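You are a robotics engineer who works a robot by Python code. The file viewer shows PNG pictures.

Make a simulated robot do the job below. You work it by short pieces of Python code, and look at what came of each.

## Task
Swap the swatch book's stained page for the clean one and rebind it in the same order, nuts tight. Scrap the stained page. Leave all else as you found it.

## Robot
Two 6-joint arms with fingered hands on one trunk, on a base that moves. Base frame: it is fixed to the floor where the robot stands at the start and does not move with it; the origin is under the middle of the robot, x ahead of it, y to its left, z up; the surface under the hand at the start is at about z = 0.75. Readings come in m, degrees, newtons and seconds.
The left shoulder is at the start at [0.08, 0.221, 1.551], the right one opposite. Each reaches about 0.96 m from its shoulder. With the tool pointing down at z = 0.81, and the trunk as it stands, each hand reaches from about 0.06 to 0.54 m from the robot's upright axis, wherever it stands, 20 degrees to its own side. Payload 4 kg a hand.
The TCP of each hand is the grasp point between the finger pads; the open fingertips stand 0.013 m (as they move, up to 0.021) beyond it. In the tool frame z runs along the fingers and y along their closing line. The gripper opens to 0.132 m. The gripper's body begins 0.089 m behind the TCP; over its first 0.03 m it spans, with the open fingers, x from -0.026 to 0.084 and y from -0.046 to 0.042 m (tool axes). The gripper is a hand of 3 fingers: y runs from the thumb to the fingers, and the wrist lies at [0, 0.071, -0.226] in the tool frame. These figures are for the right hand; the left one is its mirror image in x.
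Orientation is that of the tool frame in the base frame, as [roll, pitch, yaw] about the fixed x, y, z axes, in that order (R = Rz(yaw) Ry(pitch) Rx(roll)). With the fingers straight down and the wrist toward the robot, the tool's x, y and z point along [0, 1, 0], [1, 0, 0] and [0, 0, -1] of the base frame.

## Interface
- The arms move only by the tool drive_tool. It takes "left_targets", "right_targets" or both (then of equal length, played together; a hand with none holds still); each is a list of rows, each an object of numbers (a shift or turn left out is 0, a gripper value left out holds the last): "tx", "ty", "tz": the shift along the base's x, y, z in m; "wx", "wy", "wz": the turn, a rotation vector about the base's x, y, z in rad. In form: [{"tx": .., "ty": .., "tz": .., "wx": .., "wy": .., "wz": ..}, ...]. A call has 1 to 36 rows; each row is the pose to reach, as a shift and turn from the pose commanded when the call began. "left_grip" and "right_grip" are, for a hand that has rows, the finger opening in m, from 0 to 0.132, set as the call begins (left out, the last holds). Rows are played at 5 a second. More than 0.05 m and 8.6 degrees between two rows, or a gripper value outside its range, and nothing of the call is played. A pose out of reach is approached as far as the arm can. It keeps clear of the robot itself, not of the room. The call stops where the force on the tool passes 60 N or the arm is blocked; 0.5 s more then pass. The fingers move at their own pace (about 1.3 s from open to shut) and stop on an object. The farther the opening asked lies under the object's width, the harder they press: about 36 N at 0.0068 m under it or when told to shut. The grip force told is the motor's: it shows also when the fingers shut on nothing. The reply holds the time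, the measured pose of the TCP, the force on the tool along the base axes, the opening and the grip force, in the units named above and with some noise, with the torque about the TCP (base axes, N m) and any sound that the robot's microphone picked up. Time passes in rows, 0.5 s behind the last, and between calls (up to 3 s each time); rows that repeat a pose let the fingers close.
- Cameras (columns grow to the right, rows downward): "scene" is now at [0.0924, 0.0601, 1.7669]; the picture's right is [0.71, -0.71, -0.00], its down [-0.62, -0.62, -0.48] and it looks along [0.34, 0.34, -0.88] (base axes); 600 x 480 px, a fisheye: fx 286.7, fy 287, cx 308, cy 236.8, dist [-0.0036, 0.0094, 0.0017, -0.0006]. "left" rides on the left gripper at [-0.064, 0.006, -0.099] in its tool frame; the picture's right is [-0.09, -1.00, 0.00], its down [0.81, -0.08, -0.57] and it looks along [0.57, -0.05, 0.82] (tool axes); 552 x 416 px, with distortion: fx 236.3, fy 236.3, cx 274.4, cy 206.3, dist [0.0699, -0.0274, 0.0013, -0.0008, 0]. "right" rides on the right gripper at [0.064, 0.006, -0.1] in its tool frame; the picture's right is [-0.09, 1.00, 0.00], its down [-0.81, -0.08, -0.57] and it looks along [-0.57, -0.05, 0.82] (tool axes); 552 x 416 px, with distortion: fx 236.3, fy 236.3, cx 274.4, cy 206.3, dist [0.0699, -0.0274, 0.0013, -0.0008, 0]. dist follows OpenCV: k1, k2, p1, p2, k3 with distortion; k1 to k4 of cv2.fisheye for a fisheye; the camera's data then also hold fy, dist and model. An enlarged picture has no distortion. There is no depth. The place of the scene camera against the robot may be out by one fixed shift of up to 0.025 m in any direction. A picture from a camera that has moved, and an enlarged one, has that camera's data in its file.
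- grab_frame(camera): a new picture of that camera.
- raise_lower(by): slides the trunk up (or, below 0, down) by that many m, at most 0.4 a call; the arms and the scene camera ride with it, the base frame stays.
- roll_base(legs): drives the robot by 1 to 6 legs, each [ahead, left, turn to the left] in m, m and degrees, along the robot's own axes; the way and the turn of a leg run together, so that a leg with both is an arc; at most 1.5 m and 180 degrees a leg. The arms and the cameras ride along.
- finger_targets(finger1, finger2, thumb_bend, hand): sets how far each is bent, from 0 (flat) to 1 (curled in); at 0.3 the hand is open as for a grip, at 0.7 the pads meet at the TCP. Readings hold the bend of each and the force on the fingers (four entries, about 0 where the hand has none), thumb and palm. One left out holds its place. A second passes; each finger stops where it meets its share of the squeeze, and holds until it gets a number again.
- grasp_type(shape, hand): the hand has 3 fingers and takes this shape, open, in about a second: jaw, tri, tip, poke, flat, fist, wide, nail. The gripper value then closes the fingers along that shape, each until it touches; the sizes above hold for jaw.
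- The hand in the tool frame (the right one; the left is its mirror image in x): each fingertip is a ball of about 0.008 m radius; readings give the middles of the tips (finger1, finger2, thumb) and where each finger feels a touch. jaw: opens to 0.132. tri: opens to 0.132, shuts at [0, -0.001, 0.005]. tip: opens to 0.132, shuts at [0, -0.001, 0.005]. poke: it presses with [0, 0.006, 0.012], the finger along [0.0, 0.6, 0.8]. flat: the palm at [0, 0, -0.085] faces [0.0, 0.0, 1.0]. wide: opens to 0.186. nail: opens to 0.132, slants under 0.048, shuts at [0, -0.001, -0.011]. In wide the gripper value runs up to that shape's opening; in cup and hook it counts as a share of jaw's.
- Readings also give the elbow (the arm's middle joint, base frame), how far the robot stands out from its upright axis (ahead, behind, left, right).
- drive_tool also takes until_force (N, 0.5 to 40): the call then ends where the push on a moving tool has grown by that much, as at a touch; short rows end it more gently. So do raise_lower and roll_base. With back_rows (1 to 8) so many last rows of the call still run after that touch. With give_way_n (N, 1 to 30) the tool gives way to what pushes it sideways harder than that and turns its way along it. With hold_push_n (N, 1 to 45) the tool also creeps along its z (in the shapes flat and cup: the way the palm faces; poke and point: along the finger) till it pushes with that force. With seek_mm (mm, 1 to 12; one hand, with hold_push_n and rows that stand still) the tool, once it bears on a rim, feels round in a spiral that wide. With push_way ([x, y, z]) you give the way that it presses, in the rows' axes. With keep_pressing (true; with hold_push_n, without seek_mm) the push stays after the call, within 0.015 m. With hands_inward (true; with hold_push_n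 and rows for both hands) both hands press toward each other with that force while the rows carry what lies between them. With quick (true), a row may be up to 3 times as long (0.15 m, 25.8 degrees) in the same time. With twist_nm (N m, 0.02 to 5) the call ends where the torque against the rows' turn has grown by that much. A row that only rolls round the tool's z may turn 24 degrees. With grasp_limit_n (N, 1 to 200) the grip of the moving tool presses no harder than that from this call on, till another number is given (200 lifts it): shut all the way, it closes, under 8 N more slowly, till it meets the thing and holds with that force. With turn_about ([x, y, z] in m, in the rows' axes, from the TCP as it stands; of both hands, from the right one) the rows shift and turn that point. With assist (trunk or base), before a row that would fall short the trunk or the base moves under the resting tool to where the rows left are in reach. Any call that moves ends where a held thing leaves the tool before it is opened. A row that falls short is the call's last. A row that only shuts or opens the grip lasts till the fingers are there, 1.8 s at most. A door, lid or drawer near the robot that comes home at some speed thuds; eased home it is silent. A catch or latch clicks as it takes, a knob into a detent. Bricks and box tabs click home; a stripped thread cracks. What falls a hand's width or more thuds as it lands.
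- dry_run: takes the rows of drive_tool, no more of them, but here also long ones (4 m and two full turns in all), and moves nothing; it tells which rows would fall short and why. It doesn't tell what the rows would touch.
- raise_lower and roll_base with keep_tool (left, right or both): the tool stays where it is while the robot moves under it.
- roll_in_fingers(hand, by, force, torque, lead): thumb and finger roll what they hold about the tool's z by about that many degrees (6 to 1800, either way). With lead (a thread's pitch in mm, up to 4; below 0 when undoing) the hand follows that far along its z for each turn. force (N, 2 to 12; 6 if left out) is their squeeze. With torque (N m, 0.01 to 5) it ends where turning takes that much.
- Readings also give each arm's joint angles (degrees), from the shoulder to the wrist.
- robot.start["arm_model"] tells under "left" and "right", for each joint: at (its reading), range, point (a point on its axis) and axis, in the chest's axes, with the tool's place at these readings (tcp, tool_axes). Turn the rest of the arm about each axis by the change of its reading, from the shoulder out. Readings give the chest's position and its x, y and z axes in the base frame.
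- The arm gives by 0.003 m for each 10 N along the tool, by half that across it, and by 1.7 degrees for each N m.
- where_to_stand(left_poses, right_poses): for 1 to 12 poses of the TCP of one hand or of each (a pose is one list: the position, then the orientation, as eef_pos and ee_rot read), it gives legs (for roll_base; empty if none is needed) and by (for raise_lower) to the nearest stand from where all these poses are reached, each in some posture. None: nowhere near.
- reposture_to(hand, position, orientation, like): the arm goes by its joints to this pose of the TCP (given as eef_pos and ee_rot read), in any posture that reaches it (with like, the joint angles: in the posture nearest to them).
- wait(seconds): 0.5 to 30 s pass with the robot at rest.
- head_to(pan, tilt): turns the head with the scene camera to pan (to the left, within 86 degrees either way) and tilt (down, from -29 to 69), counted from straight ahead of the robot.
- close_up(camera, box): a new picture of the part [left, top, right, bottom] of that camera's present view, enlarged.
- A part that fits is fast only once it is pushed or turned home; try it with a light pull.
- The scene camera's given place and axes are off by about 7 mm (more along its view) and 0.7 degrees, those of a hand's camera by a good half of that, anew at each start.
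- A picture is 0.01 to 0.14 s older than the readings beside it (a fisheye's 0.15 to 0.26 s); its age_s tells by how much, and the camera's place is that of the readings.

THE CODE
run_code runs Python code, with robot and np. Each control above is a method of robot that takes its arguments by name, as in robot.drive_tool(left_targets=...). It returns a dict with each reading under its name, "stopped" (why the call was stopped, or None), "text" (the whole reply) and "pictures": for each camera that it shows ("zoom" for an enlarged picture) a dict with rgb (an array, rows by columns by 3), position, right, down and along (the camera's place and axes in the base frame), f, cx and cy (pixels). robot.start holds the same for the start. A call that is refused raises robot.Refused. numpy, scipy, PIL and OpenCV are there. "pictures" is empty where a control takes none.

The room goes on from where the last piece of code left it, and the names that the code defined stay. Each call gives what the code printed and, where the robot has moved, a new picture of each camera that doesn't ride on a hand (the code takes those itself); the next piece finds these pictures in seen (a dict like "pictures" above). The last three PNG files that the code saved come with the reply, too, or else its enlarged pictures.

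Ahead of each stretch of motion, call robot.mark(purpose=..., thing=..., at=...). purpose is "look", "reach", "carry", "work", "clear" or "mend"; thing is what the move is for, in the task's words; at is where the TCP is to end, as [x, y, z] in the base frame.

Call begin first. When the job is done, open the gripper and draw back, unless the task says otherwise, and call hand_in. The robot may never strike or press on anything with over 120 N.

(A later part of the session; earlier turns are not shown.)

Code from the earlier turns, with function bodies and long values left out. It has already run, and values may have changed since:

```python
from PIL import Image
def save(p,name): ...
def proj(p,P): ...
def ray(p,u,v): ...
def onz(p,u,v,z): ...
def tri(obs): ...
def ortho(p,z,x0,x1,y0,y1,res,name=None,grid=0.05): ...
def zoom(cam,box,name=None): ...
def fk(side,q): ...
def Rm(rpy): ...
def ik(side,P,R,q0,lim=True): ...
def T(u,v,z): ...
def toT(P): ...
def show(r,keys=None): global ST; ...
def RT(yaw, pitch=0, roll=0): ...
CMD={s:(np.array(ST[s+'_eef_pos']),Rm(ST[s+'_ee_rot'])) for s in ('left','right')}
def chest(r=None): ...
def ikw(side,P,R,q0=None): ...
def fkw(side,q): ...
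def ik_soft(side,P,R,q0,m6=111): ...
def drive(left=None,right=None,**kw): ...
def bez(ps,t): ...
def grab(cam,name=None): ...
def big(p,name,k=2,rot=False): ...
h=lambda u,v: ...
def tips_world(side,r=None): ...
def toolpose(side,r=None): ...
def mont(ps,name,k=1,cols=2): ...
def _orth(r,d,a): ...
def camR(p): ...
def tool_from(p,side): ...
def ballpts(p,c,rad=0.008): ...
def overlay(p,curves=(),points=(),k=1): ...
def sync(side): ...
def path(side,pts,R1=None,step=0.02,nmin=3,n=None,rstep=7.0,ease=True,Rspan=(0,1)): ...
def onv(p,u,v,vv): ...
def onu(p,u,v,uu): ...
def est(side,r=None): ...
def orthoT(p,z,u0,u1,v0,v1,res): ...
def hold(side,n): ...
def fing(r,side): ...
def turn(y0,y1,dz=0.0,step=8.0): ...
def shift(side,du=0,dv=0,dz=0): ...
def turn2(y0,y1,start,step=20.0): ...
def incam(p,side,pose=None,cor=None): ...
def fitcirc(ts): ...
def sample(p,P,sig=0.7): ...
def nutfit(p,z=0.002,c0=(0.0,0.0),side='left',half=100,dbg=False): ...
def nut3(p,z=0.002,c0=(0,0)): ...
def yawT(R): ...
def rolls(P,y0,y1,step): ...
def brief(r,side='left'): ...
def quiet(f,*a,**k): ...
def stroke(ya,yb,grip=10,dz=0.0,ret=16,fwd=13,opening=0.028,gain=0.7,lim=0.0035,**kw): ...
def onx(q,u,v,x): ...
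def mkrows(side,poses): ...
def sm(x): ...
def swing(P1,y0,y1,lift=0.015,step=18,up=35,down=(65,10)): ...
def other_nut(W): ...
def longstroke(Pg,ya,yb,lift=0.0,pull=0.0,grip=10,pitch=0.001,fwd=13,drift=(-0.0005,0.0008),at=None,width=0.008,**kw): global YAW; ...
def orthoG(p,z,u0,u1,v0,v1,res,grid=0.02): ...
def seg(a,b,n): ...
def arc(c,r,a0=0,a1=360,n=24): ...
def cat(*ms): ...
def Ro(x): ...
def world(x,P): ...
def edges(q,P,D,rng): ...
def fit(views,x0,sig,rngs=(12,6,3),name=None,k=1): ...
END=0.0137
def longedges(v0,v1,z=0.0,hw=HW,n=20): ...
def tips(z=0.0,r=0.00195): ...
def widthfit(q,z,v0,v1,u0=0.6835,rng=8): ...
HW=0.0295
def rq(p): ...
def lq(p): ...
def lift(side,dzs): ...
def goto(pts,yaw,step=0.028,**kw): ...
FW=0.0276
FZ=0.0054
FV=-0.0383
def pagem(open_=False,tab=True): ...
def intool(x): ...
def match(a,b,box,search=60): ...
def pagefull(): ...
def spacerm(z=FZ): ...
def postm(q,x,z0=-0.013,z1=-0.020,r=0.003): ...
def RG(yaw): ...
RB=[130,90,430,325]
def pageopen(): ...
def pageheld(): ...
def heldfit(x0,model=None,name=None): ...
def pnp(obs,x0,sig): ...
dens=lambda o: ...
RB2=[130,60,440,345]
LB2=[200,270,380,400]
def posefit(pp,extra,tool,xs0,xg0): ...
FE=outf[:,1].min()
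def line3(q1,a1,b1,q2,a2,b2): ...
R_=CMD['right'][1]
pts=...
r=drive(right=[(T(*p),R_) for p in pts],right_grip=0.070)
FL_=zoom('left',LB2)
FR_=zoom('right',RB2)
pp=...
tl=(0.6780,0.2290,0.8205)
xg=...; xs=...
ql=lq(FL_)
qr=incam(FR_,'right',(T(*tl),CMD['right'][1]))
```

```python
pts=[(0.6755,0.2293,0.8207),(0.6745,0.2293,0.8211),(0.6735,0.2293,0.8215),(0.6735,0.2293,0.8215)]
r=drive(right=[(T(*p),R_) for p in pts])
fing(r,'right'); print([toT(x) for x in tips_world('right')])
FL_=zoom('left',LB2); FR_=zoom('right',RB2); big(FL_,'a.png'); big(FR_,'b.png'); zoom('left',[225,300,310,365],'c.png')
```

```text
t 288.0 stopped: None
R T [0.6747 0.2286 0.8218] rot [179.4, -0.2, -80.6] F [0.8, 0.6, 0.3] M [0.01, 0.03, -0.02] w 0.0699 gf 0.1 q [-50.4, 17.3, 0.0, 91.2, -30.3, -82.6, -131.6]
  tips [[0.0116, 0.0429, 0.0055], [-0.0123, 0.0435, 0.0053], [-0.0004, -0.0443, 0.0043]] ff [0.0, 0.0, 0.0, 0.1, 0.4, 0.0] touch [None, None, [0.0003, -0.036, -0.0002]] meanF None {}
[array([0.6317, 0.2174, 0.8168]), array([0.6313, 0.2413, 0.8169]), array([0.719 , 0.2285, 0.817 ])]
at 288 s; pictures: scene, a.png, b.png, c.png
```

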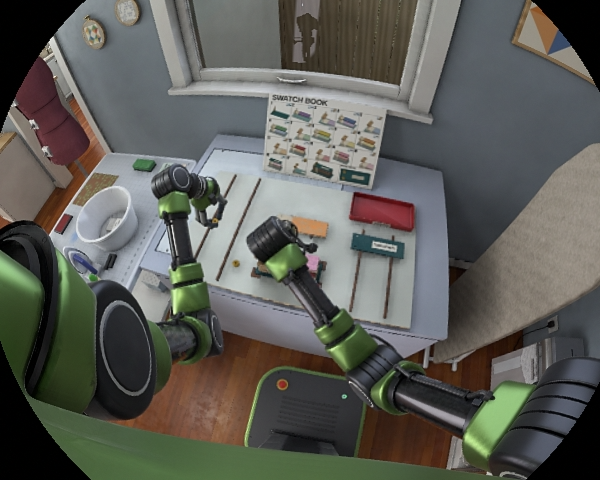

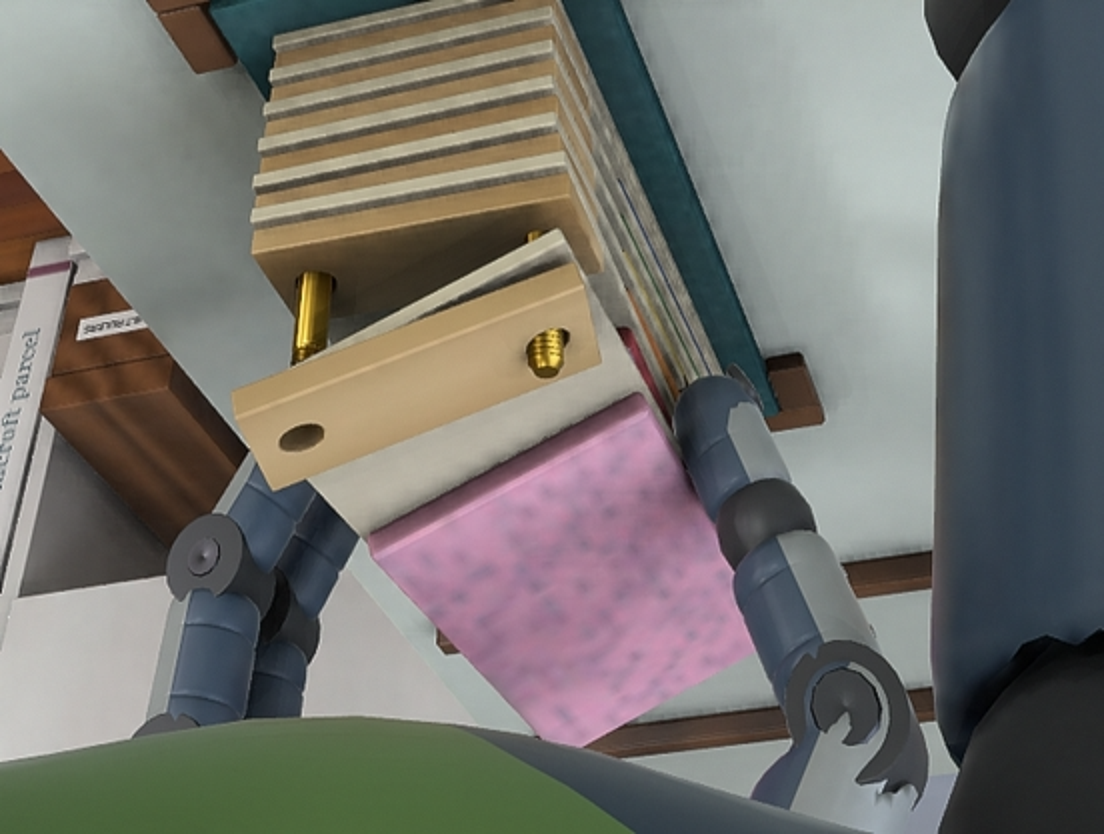

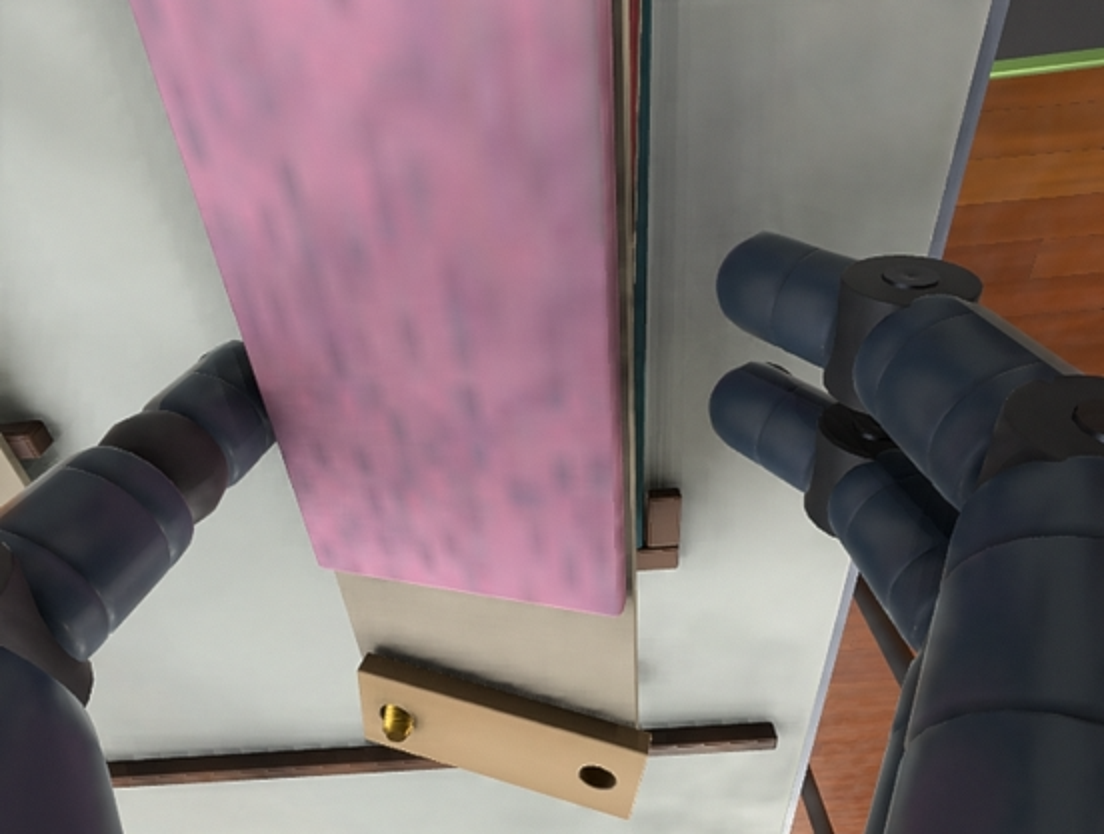

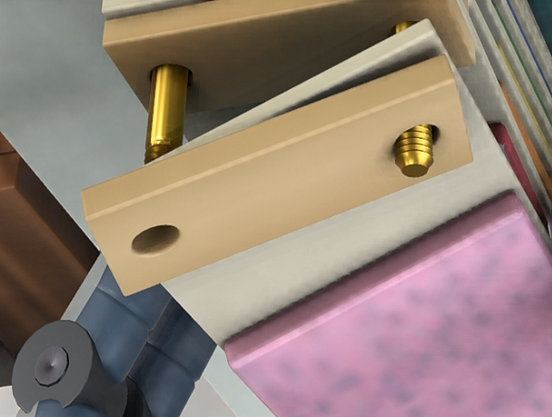

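```python
pts=[(0.6733,0.2293,0.8225),(0.6731,0.2293,0.8237),(0.673,0.2293,0.8248),(0.673,0.2293,0.8248)]
r=drive(right=[(T(*p),R_) for p in pts])
fing(r,'right'); print([toT(x) for x in tips_world('right')])
FL_=zoom('left',LB2); FR_=zoom('right',RB2); big(FL_,'a.png'); big(FR_,'b.png'); zoom('left',[225,300,310,365],'c.png')
```

```text
t 289.1 stopped: None
R T [0.6729 0.2294 0.8248] rot [179.4, -0.3, -80.6] F [0.5, 0.1, -0.3] M [0.0, 0.02, -0.01] w 0.0704 gf 0.1 q [-50.6, 17.2, 0.0, 92.0, -30.3, -83.3, -131.8]
  tips [[0.0116, 0.0429, 0.0055], [-0.0123, 0.0435, 0.0053], [-0.0006, -0.0433, 0.0051]] ff [0.1, 0.0, 0.1, 0.1, 0.3, 0.0] touch [None, None, [-0.0001, -0.0366, 0.0041]] meanF None {}
[array([0.6298, 0.2183, 0.8198]), array([0.6294, 0.2422, 0.8199]), array([0.7161, 0.2296, 0.8192])]
at 289 s; pictures: scene, a.png, b.png, c.png
```

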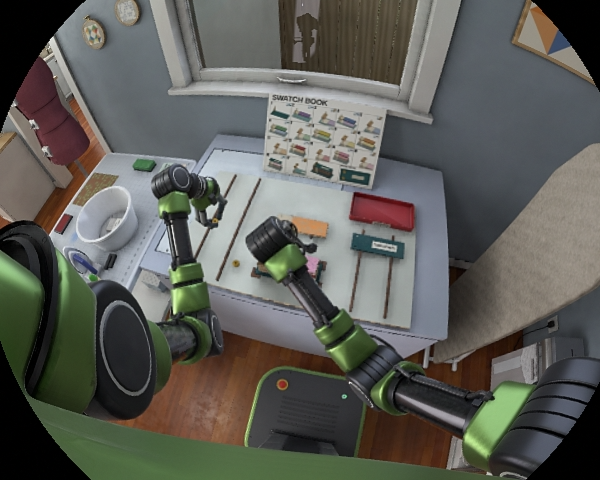

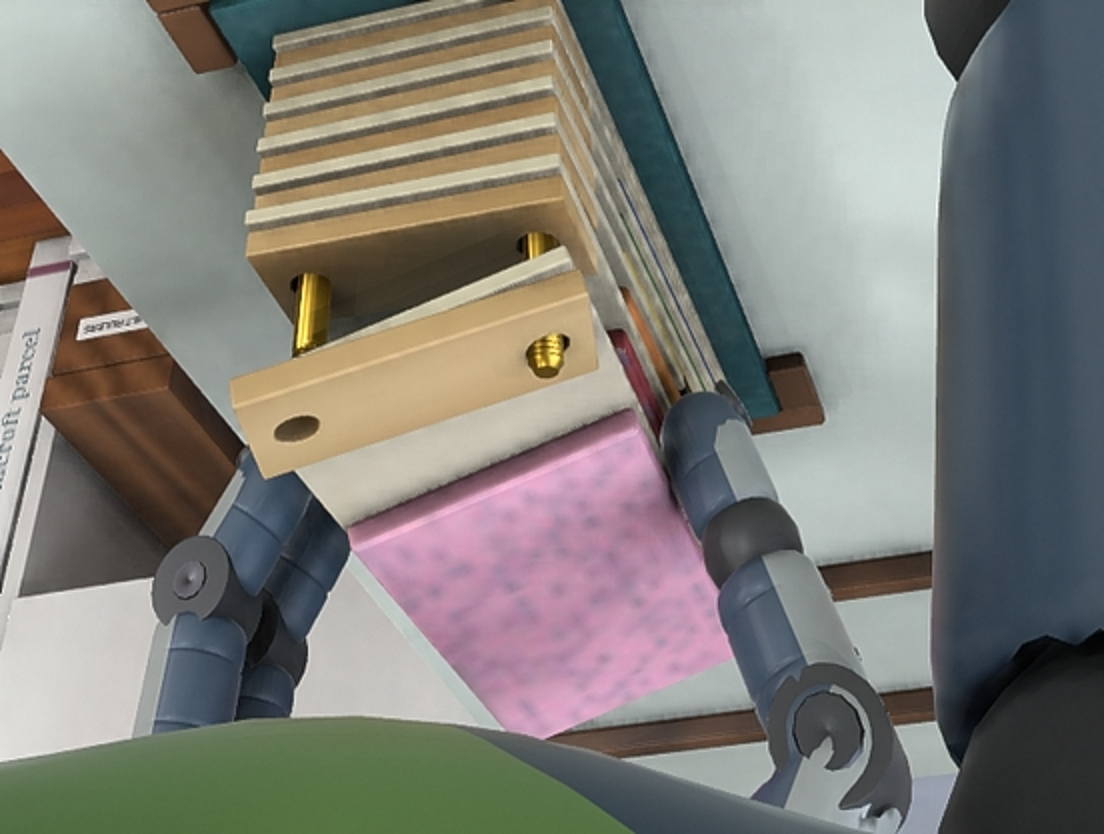

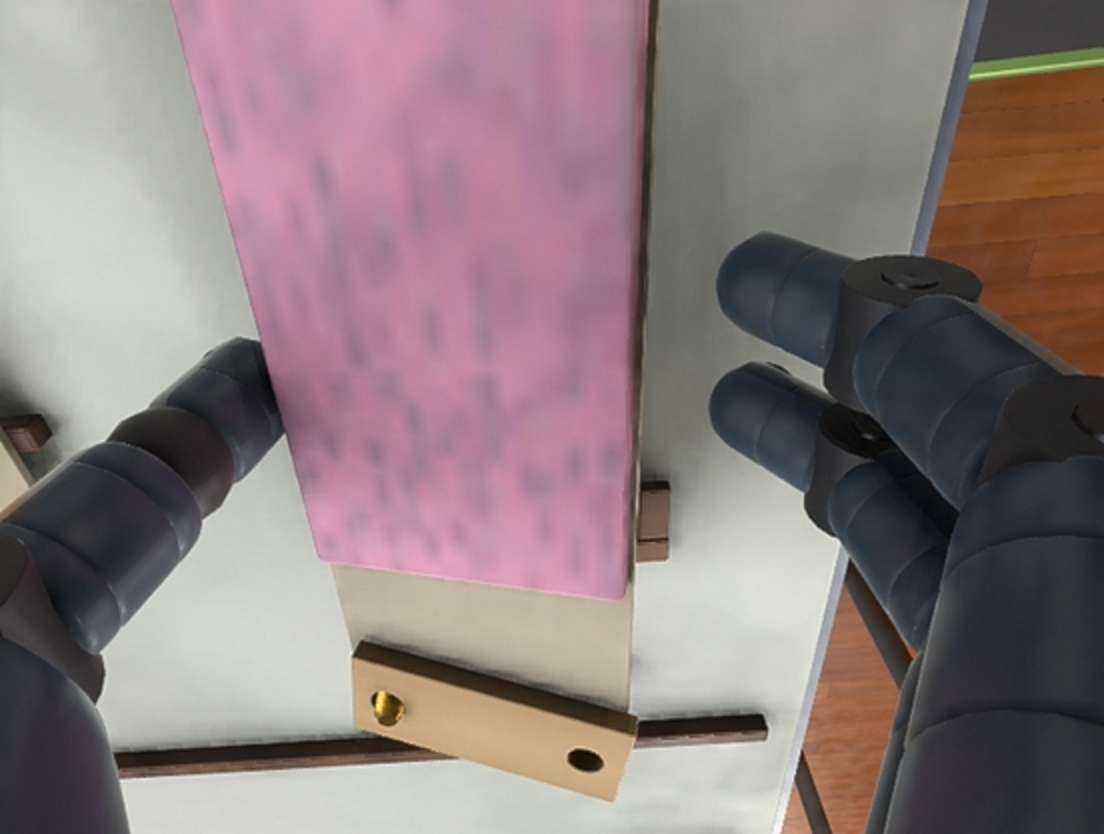

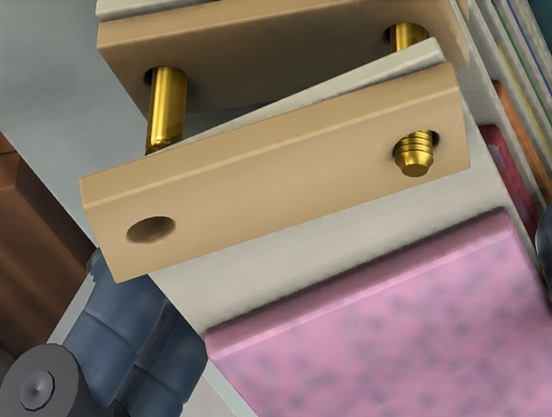

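```python
pts=[(0.6732,0.2293,0.826),(0.6738,0.2293,0.827),(0.679,0.2293,0.828),(0.683,0.2293,0.829),(0.683,0.2293,0.829)]
r=drive(right=[(T(*p),R_) for p in pts])
fing(r,'right'); print([toT(x) for x in tips_world('right')])
FL_=zoom('left',LB2); FR_=zoom('right',RB2); big(FL_,'a.png'); big(FR_,'b.png'); zoom('left',[225,300,310,365],'c.png')
```

```text
t 290.3 stopped: None
R T [0.6828 0.2309 0.8288] rot [179.4, -0.2, -80.6] F [-0.1, -0.1, 0.4] M [-0.01, 0.0, -0.03] w 0.0689 gf 0.0 q [-49.9, 18.5, 0.0, 90.9, -29.9, -83.1, -132.5]
  tips [[0.0116, 0.0429, 0.0055], [-0.0123, 0.0435, 0.0053], [0.0002, -0.0436, 0.0034]] ff [0.0, 0.0, 0.0, 0.0, 0.0, 0.1] touch None meanF None {}
[array([0.6397, 0.2198, 0.8238]), array([0.6394, 0.2437, 0.8239]), array([0.7263, 0.2303, 0.8249])]
at 290 s; pictures: scene, a.png, b.png, c.png
```

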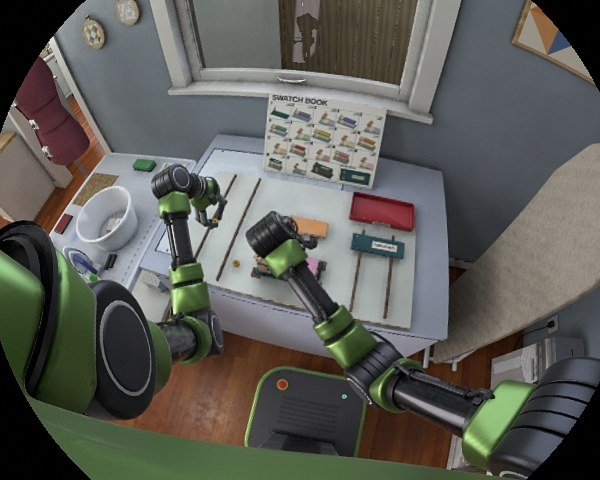

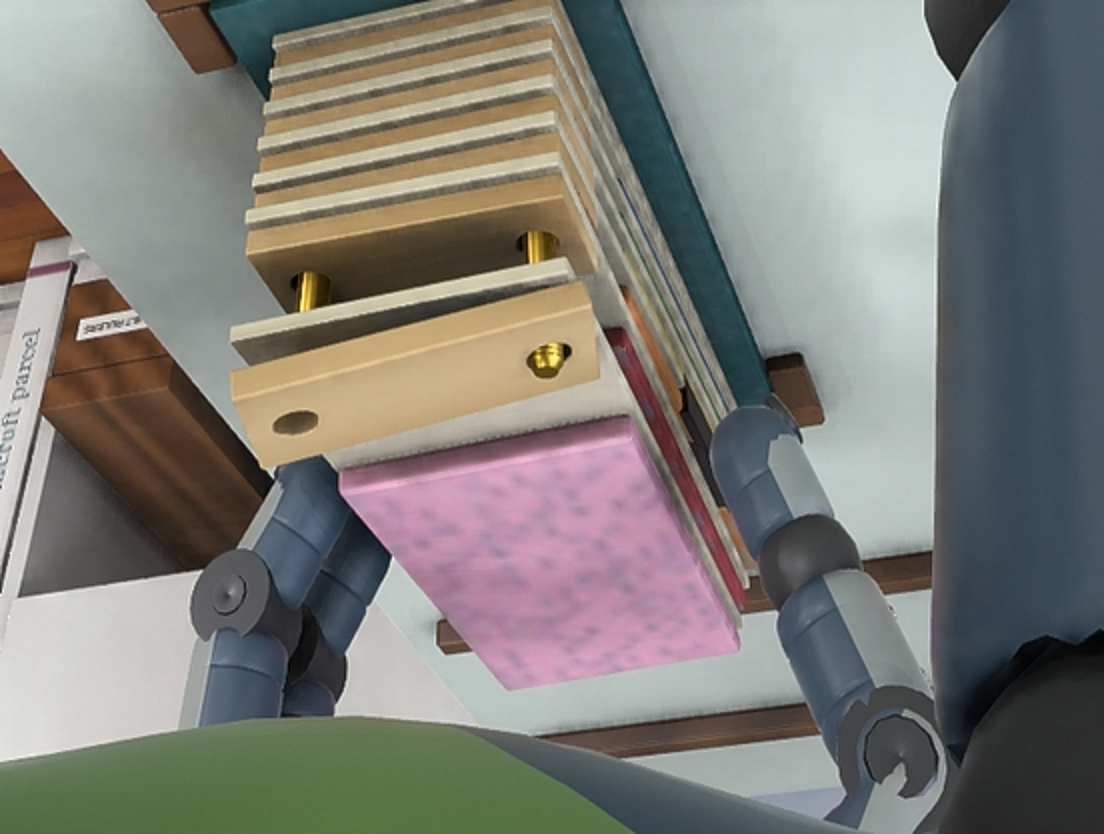

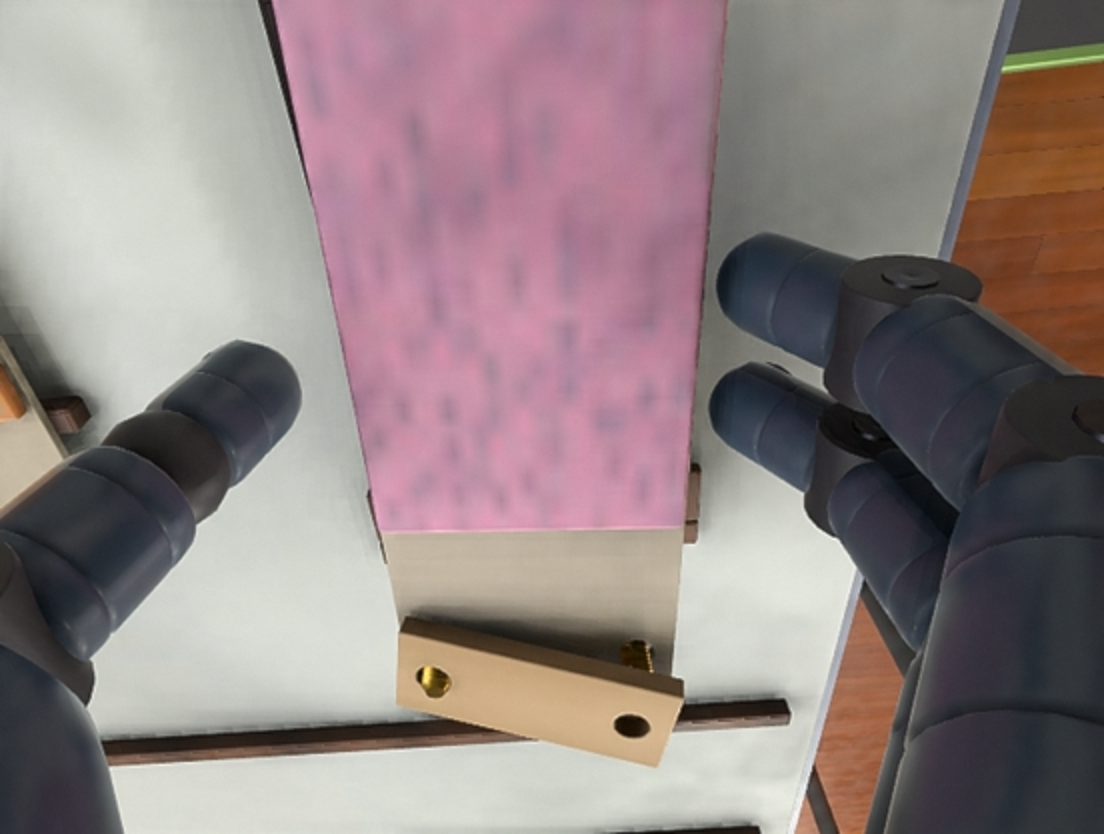

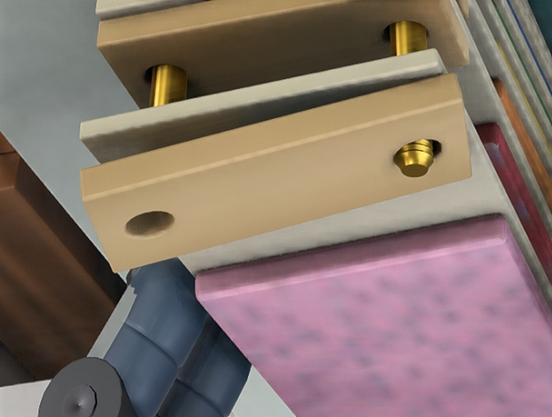

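```python
pp={'hole n':((296,422),(631,725)),'hole f':((548,356),(433,681)),'NL':((233,398),(657,766)),'FL':((589,302),(398,702)),'FR':((598,375),(399,633)),'NR':((263,470),(683,697)),
'fab far':((629,430),(383,532)),'fab near':((343,487),(684,527))}
tl=(0.6828,0.2302,0.8288)
xg[4]=2
xs,xg=posefit(pp,[(0,(HW,END,-0.0025),(567,257)),(0,(HW,END,0),(577,275)),(0,(-HW,END,-0.0025),(231,326)),(0,(-HW,END,0),(231,343)),(0,(-FW+0.0004,FE+0.0004,FZ),(507,689)),(0,(FW-0.0004,FE+0.0004,FZ),(740,648))],tl,xs,xg)
ql=lq(FL_); qr=incam(FR_,'right',(T(*tl),CMD['right'][1]))
for k in ('fab far','fab near','hole n','hole f','NL'):
    X,e=tri([(ql,*h(*pp[k][0])),(qr,*h(*pp[k][1]))]); print(k,toT(X),e)
ps=path('right',[(0.683,0.26,0.845),(0.683,0.345,0.845),(0.708,0.345,0.845),(0.708,0.331,0.845)])
print(robot.dry_run(right_targets=mkrows('right',ps))['text'])
```

```text
spacer [  0.6843   0.3031   0.8381   1.8399  11.4292 -12.1779] 3.4308313031087323
page [ 0.6823  0.2993  0.8284  4.6106  2.1425 -3.1904] 5.546962558444022
   near hole bottom [0.6612 0.3007 0.8267]
   far hole bottom [0.7031 0.2984 0.8251]
   near right [0.6436 0.1457 0.8145]
   far right [0.7025 0.1424 0.8122]
   near@F2 [0.6494 0.2435 0.8223]
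   near@F1 [0.6478 0.2176 0.8203]
   far@thumb [0.7075 0.2282 0.8192]
fab far [0.7079 0.2603 0.8286] [array([3.2, 0.2]), array([3. , 0.2])]
fab near [0.6528 0.2629 0.8308] [array([-1. ,  0.5]), array([-1.1, -0.4])]
hole n [0.6644 0.3076 0.8423] [array([ 0.3, -0.1]), array([0.2, 0.1])]
hole f [0.7046 0.2989 0.8345] [array([ 3.1, -0.2]), array([2.3, 0.3])]
NL [0.6594 0.3206 0.8441] [array([-0.5,  0.3]), array([-0.4, -0.2])]
every row is in reach
right fingertips at the last pose, as now bent (base frame): [[0.599, 0.43, 0.841], [0.595, 0.454, 0.841], [0.683, 0.456, 0.841]]
at 290 s; pictures: scene, a.png
```

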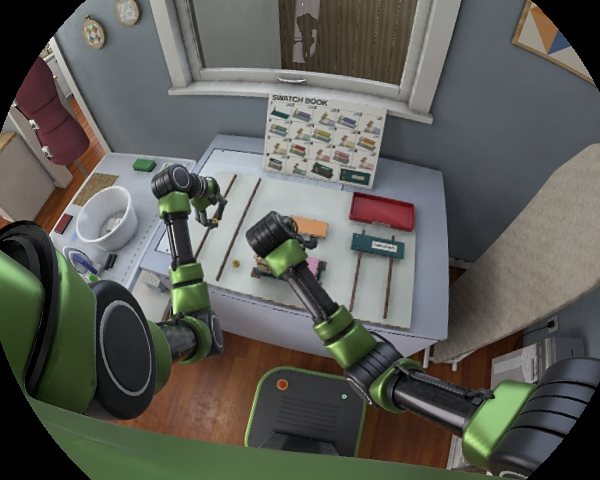

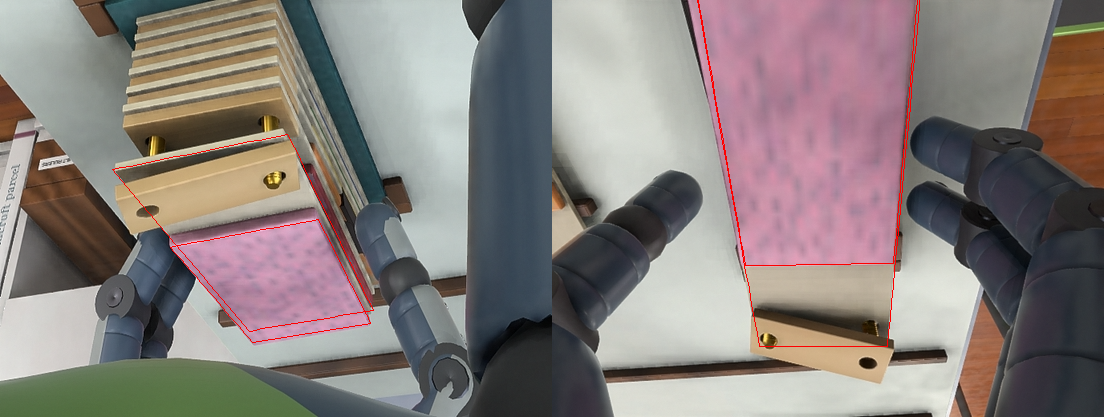

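```python
robot.mark(purpose='mend',thing='top spacer',at=[float(x) for x in T(0.709,0.331,0.845)])
ps=path('right',[(0.683,0.26,0.845),(0.683,0.346,0.845),(0.709,0.346,0.845),(0.709,0.343,0.845)],step=0.018)
ps+=[(T(0.709,v,0.845),R_) for v in (0.340,0.337,0.334,0.332,0.331,0.331)]
r=drive(right=ps)
fing(r,'right'); print([toT(x) for x in tips_world('right')])
FL_=zoom('left',LB2); FR_=grab('right'); big(FL_,'a.png'); big(FR_,'b.png')
```

```text
t 293.8 stopped: None
R T [0.7095 0.3303 0.8442] rot [179.4, -0.2, -80.6] F [0.2, -1.0, -0.2] M [0.02, 0.02, -0.01] w 0.0689 gf 0.0 q [-54.1, 34.3, 0.0, 68.5, -32.2, -79.6, -125.5]
  tips [[0.0116, 0.0429, 0.0055], [-0.0123, 0.0435, 0.0053], [0.0002, -0.0436, 0.0034]] ff [0.1, 0.1, 0.1, 0.0, 0.1, 0.0] touch None meanF None {}
[array([0.6665, 0.3191, 0.8392]), array([0.6661, 0.343 , 0.8393]), array([0.7531, 0.3296, 0.8403])]
at 294 s; pictures: scene, a.png, b.png
```

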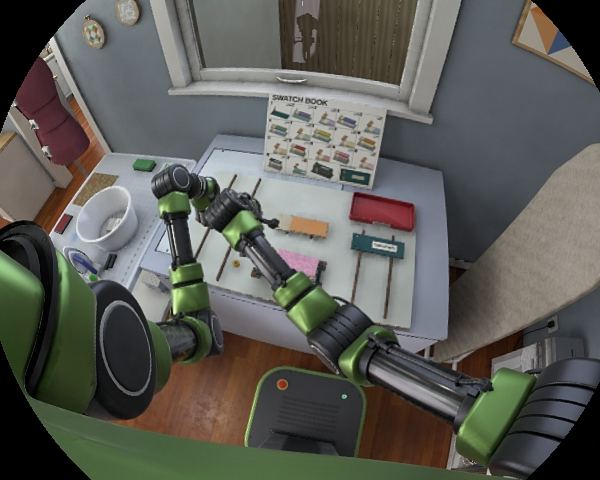

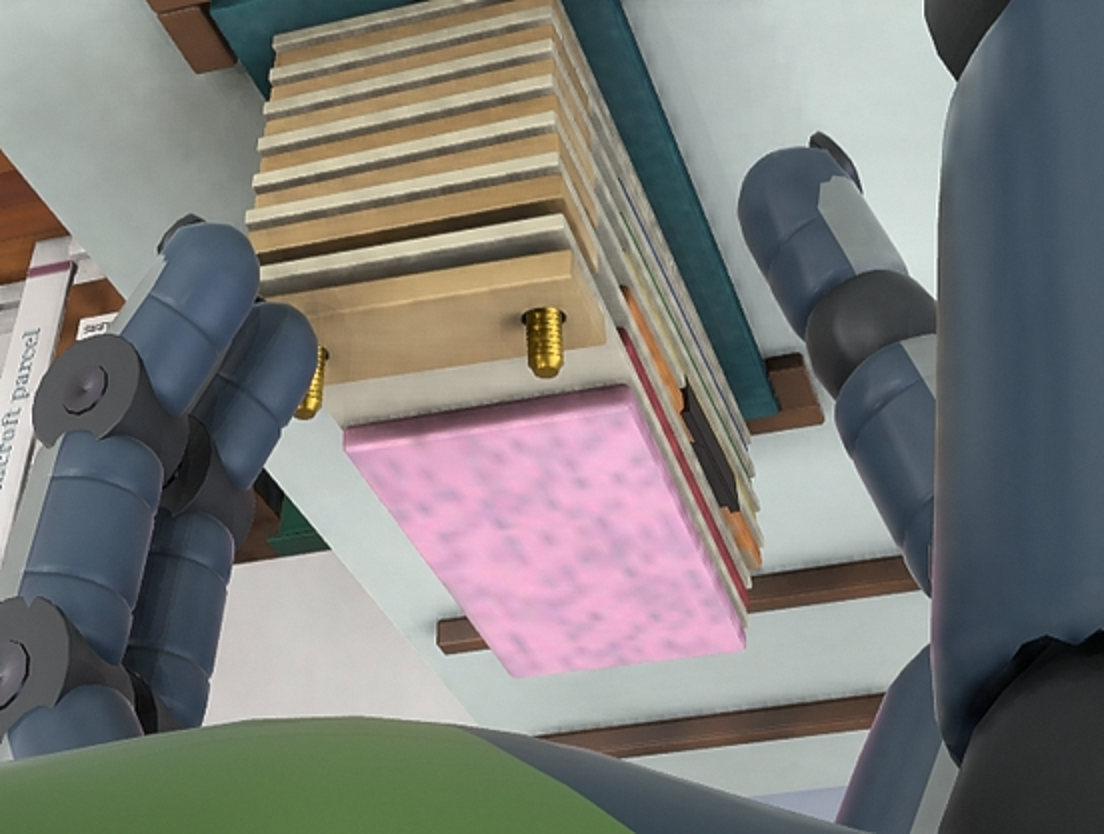

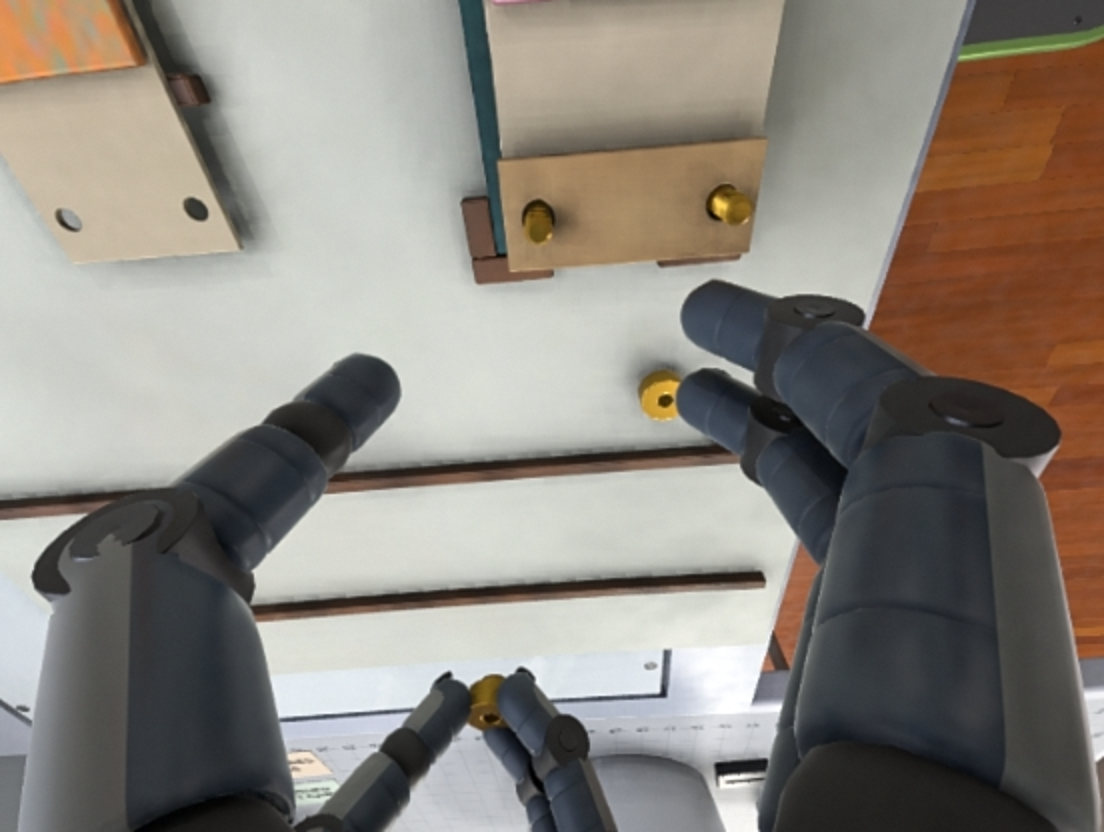

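```python
robot.mark(purpose='reach',thing='pink page',at=[float(x) for x in T(0.6825,0.255,0.8208)])
R_=RG(-90.6)
ps=path('right',[(0.6825,0.333,0.845),(0.6825,0.262,0.828),(0.6825,0.255,0.8175)],R1=R_,step=0.016)
ps+=[(T(0.6825,0.255,z),R_) for z in (0.8175,0.8192,0.8208,0.8208)]
r=drive(right=ps)
fing(r,'right'); print([toT(x) for x in tips_world('right')])
FL_=zoom('left',LB2); FR_=zoom('right',RB2); big(FL_,'a.png'); big(FR_,'b.png')
```

```text
t 296.7 stopped: None
R T [0.6823 0.2545 0.8215] rot [179.4, -0.2, -80.6] F [-0.7, -0.5, 0.4] M [0.02, -0.02, 0.02] w 0.0689 gf 0.1 q [-51.5, 21.1, 0.0, 85.7, -30.9, -81.6, -129.8]
  tips [[0.0116, 0.0429, 0.0055], [-0.0123, 0.0435, 0.0053], [0.0002, -0.0436, 0.0034]] ff [0.0, 0.0, 0.0, 0.0, 0.0, 0.0] touch None meanF None {}
[array([0.6392, 0.2433, 0.8165]), array([0.6388, 0.2672, 0.8166]), array([0.7258, 0.2538, 0.8176])]
at 297 s; pictures: scene, a.png, b.png
```

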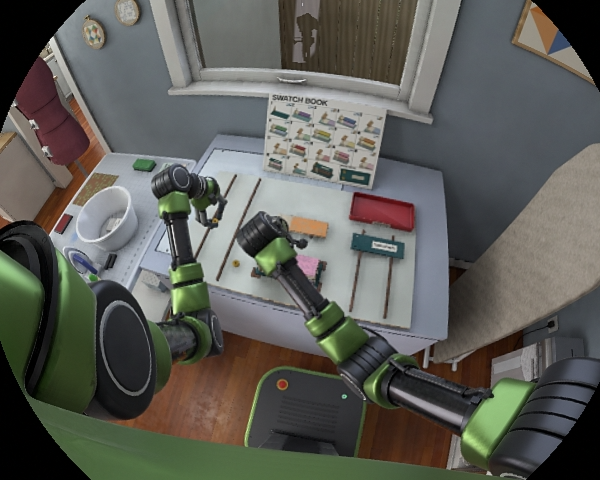

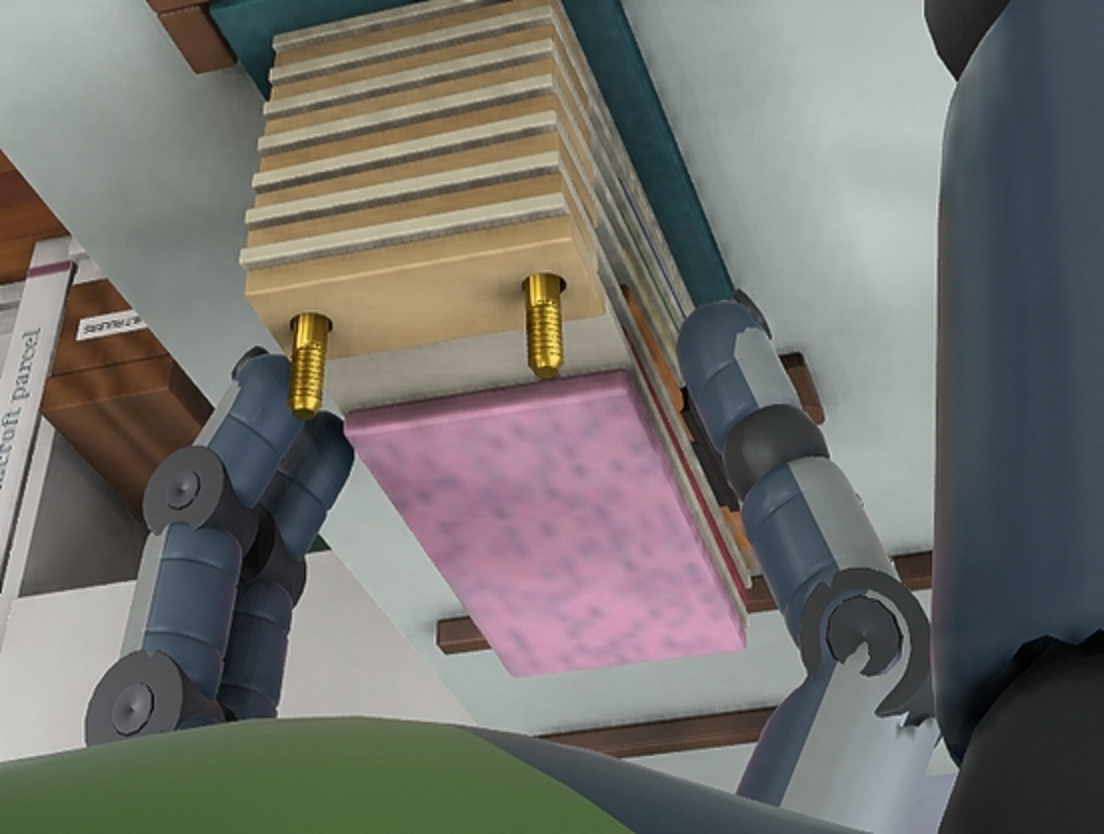

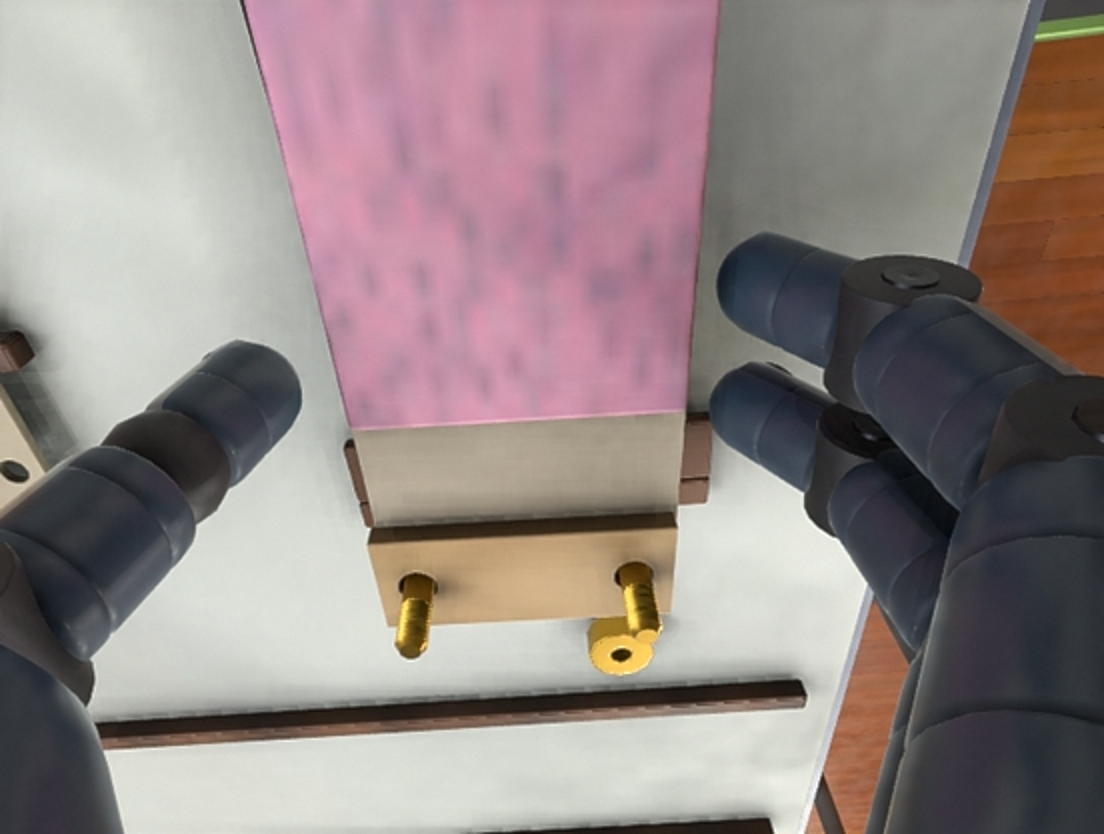

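```python
for i in range(4):
    p=grab('right'); P_,Rr=tool_from(p,'right'); print(toT(P_))
x0=np.array([0.683,0.299,0.8161,0,0,-2.5])
p=zoom('right',RB); x,i=fit([(rq(p),pageopen())],x0,[.01,.01,.003,2,1,2],name='a.png',k=2); print(x,i,intool(x)*1e3)
def ballfit(q,c0,r=0.0085,angs=None,rng=6):
    """fit the outline of a fingertip ball seen by camera q; returns centre ray pixel and radius"""
    uv=proj(q,c0)[0]; d=np.linalg.norm(c0-q['position']); return uv,r/d*q['f']
pl=zoom('left',[305,305,350,339]); q=lq(pl)
tw=tips_world('right')
o=overlay(q,[proj(q,np.array([T(0.7115,v,z) for v in (0.28,0.23)])) for z in (0.8161,0.8136,0.8082)],[proj(q,tw[2])[0]],k=2); Image.fromarray(o['rgb']).save('b.png')
```

```text
[0.6838 0.2542 0.8208]
[0.6838 0.2542 0.8208]
[0.6838 0.2542 0.8208]
[0.6838 0.2542 0.8208]
[ 0.6829  0.2986  0.8178 -0.1147 -0.5299 -2.9358] n 121 med 0.42 px inl 0.89 [-43.6351   0.0306   3.0079]
at 297 s; pictures: a.png, b.png
```

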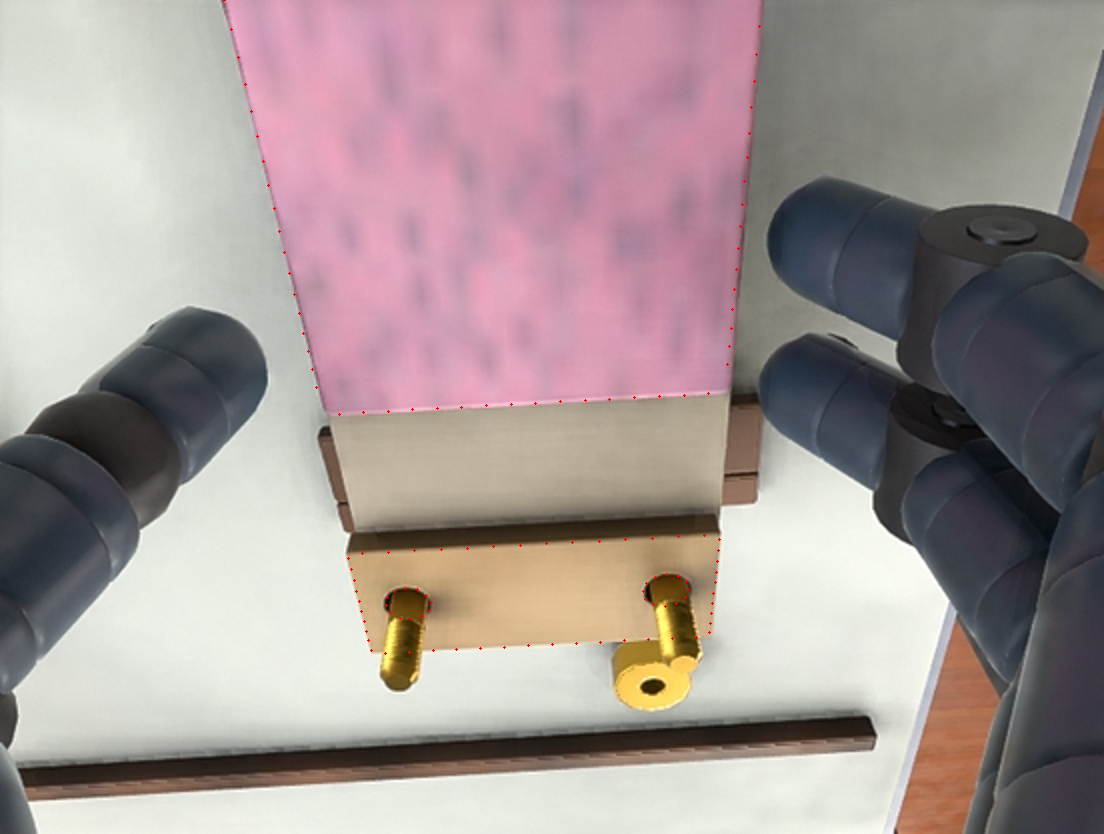

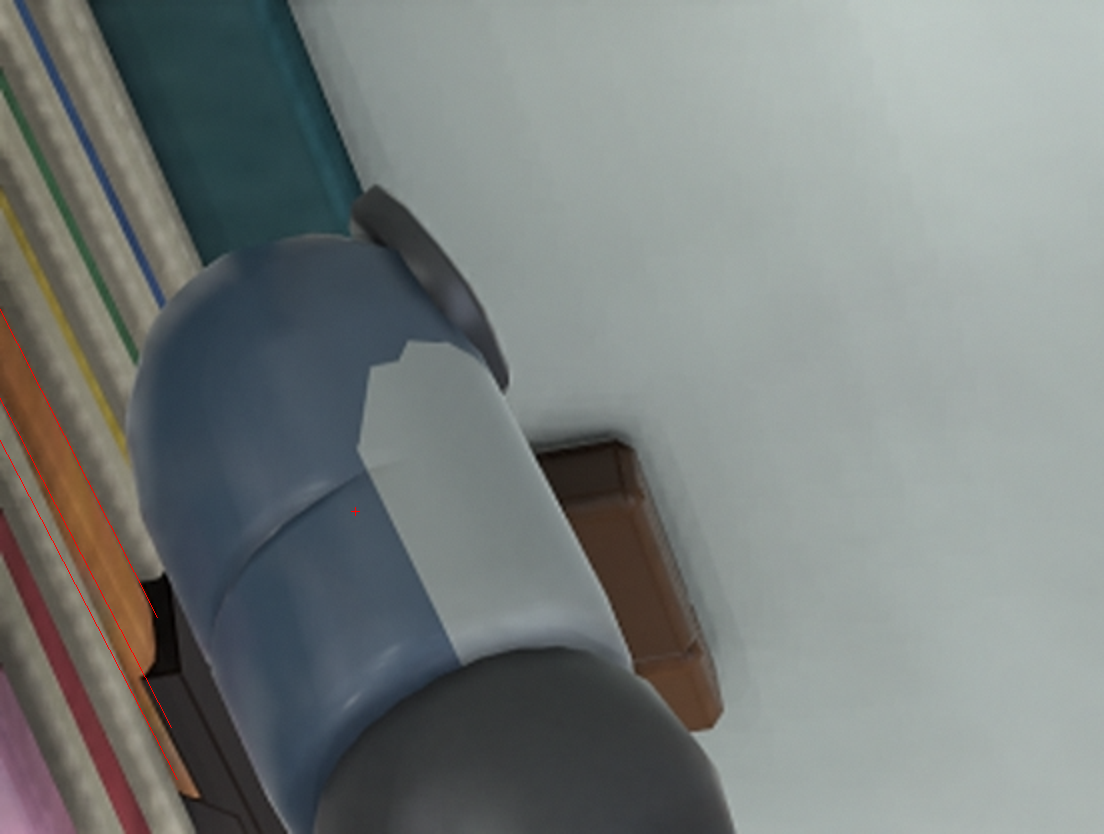

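```python
r=quiet(drive,right=[(T(0.6825,0.255,z),R_) for z in (0.8170,0.8170,0.8185,0.8196,0.8196)],right_grip=0.065)
p=zoom('right',RB); x,i=fit([(rq(p),pageopen())],x,[.01,.01,.003,2,1,2]); print(x,i,intool(x)*1e3, toT(r['right_eef_pos']))
zi=intool(x)[2]
if 0.0010<zi<0.0026:
    r=drive(right=hold('right',4),right_grip=0.051,grasp_limit_n=6); fing(r,'right')
    mh=cat(seg((-FW*0.8,FV,FZ),(FW*0.8,FV,FZ),16),longedges(-0.070,-0.105,FZ,FW,16),spacerm())
    x,p=heldfit(x,mh,'b.png')
FL_=zoom('left',LB2); big(FL_,'a.png')
```

```text
[ 0.6838  0.2983  0.8186 -0.2134 -0.4953 -2.8872] n 121 med 0.46 px inl 0.88 [-43.2866  -0.8692   0.9554] [0.6835 0.2533 0.8188]
at 298 s; pictures: scene, a.png
```

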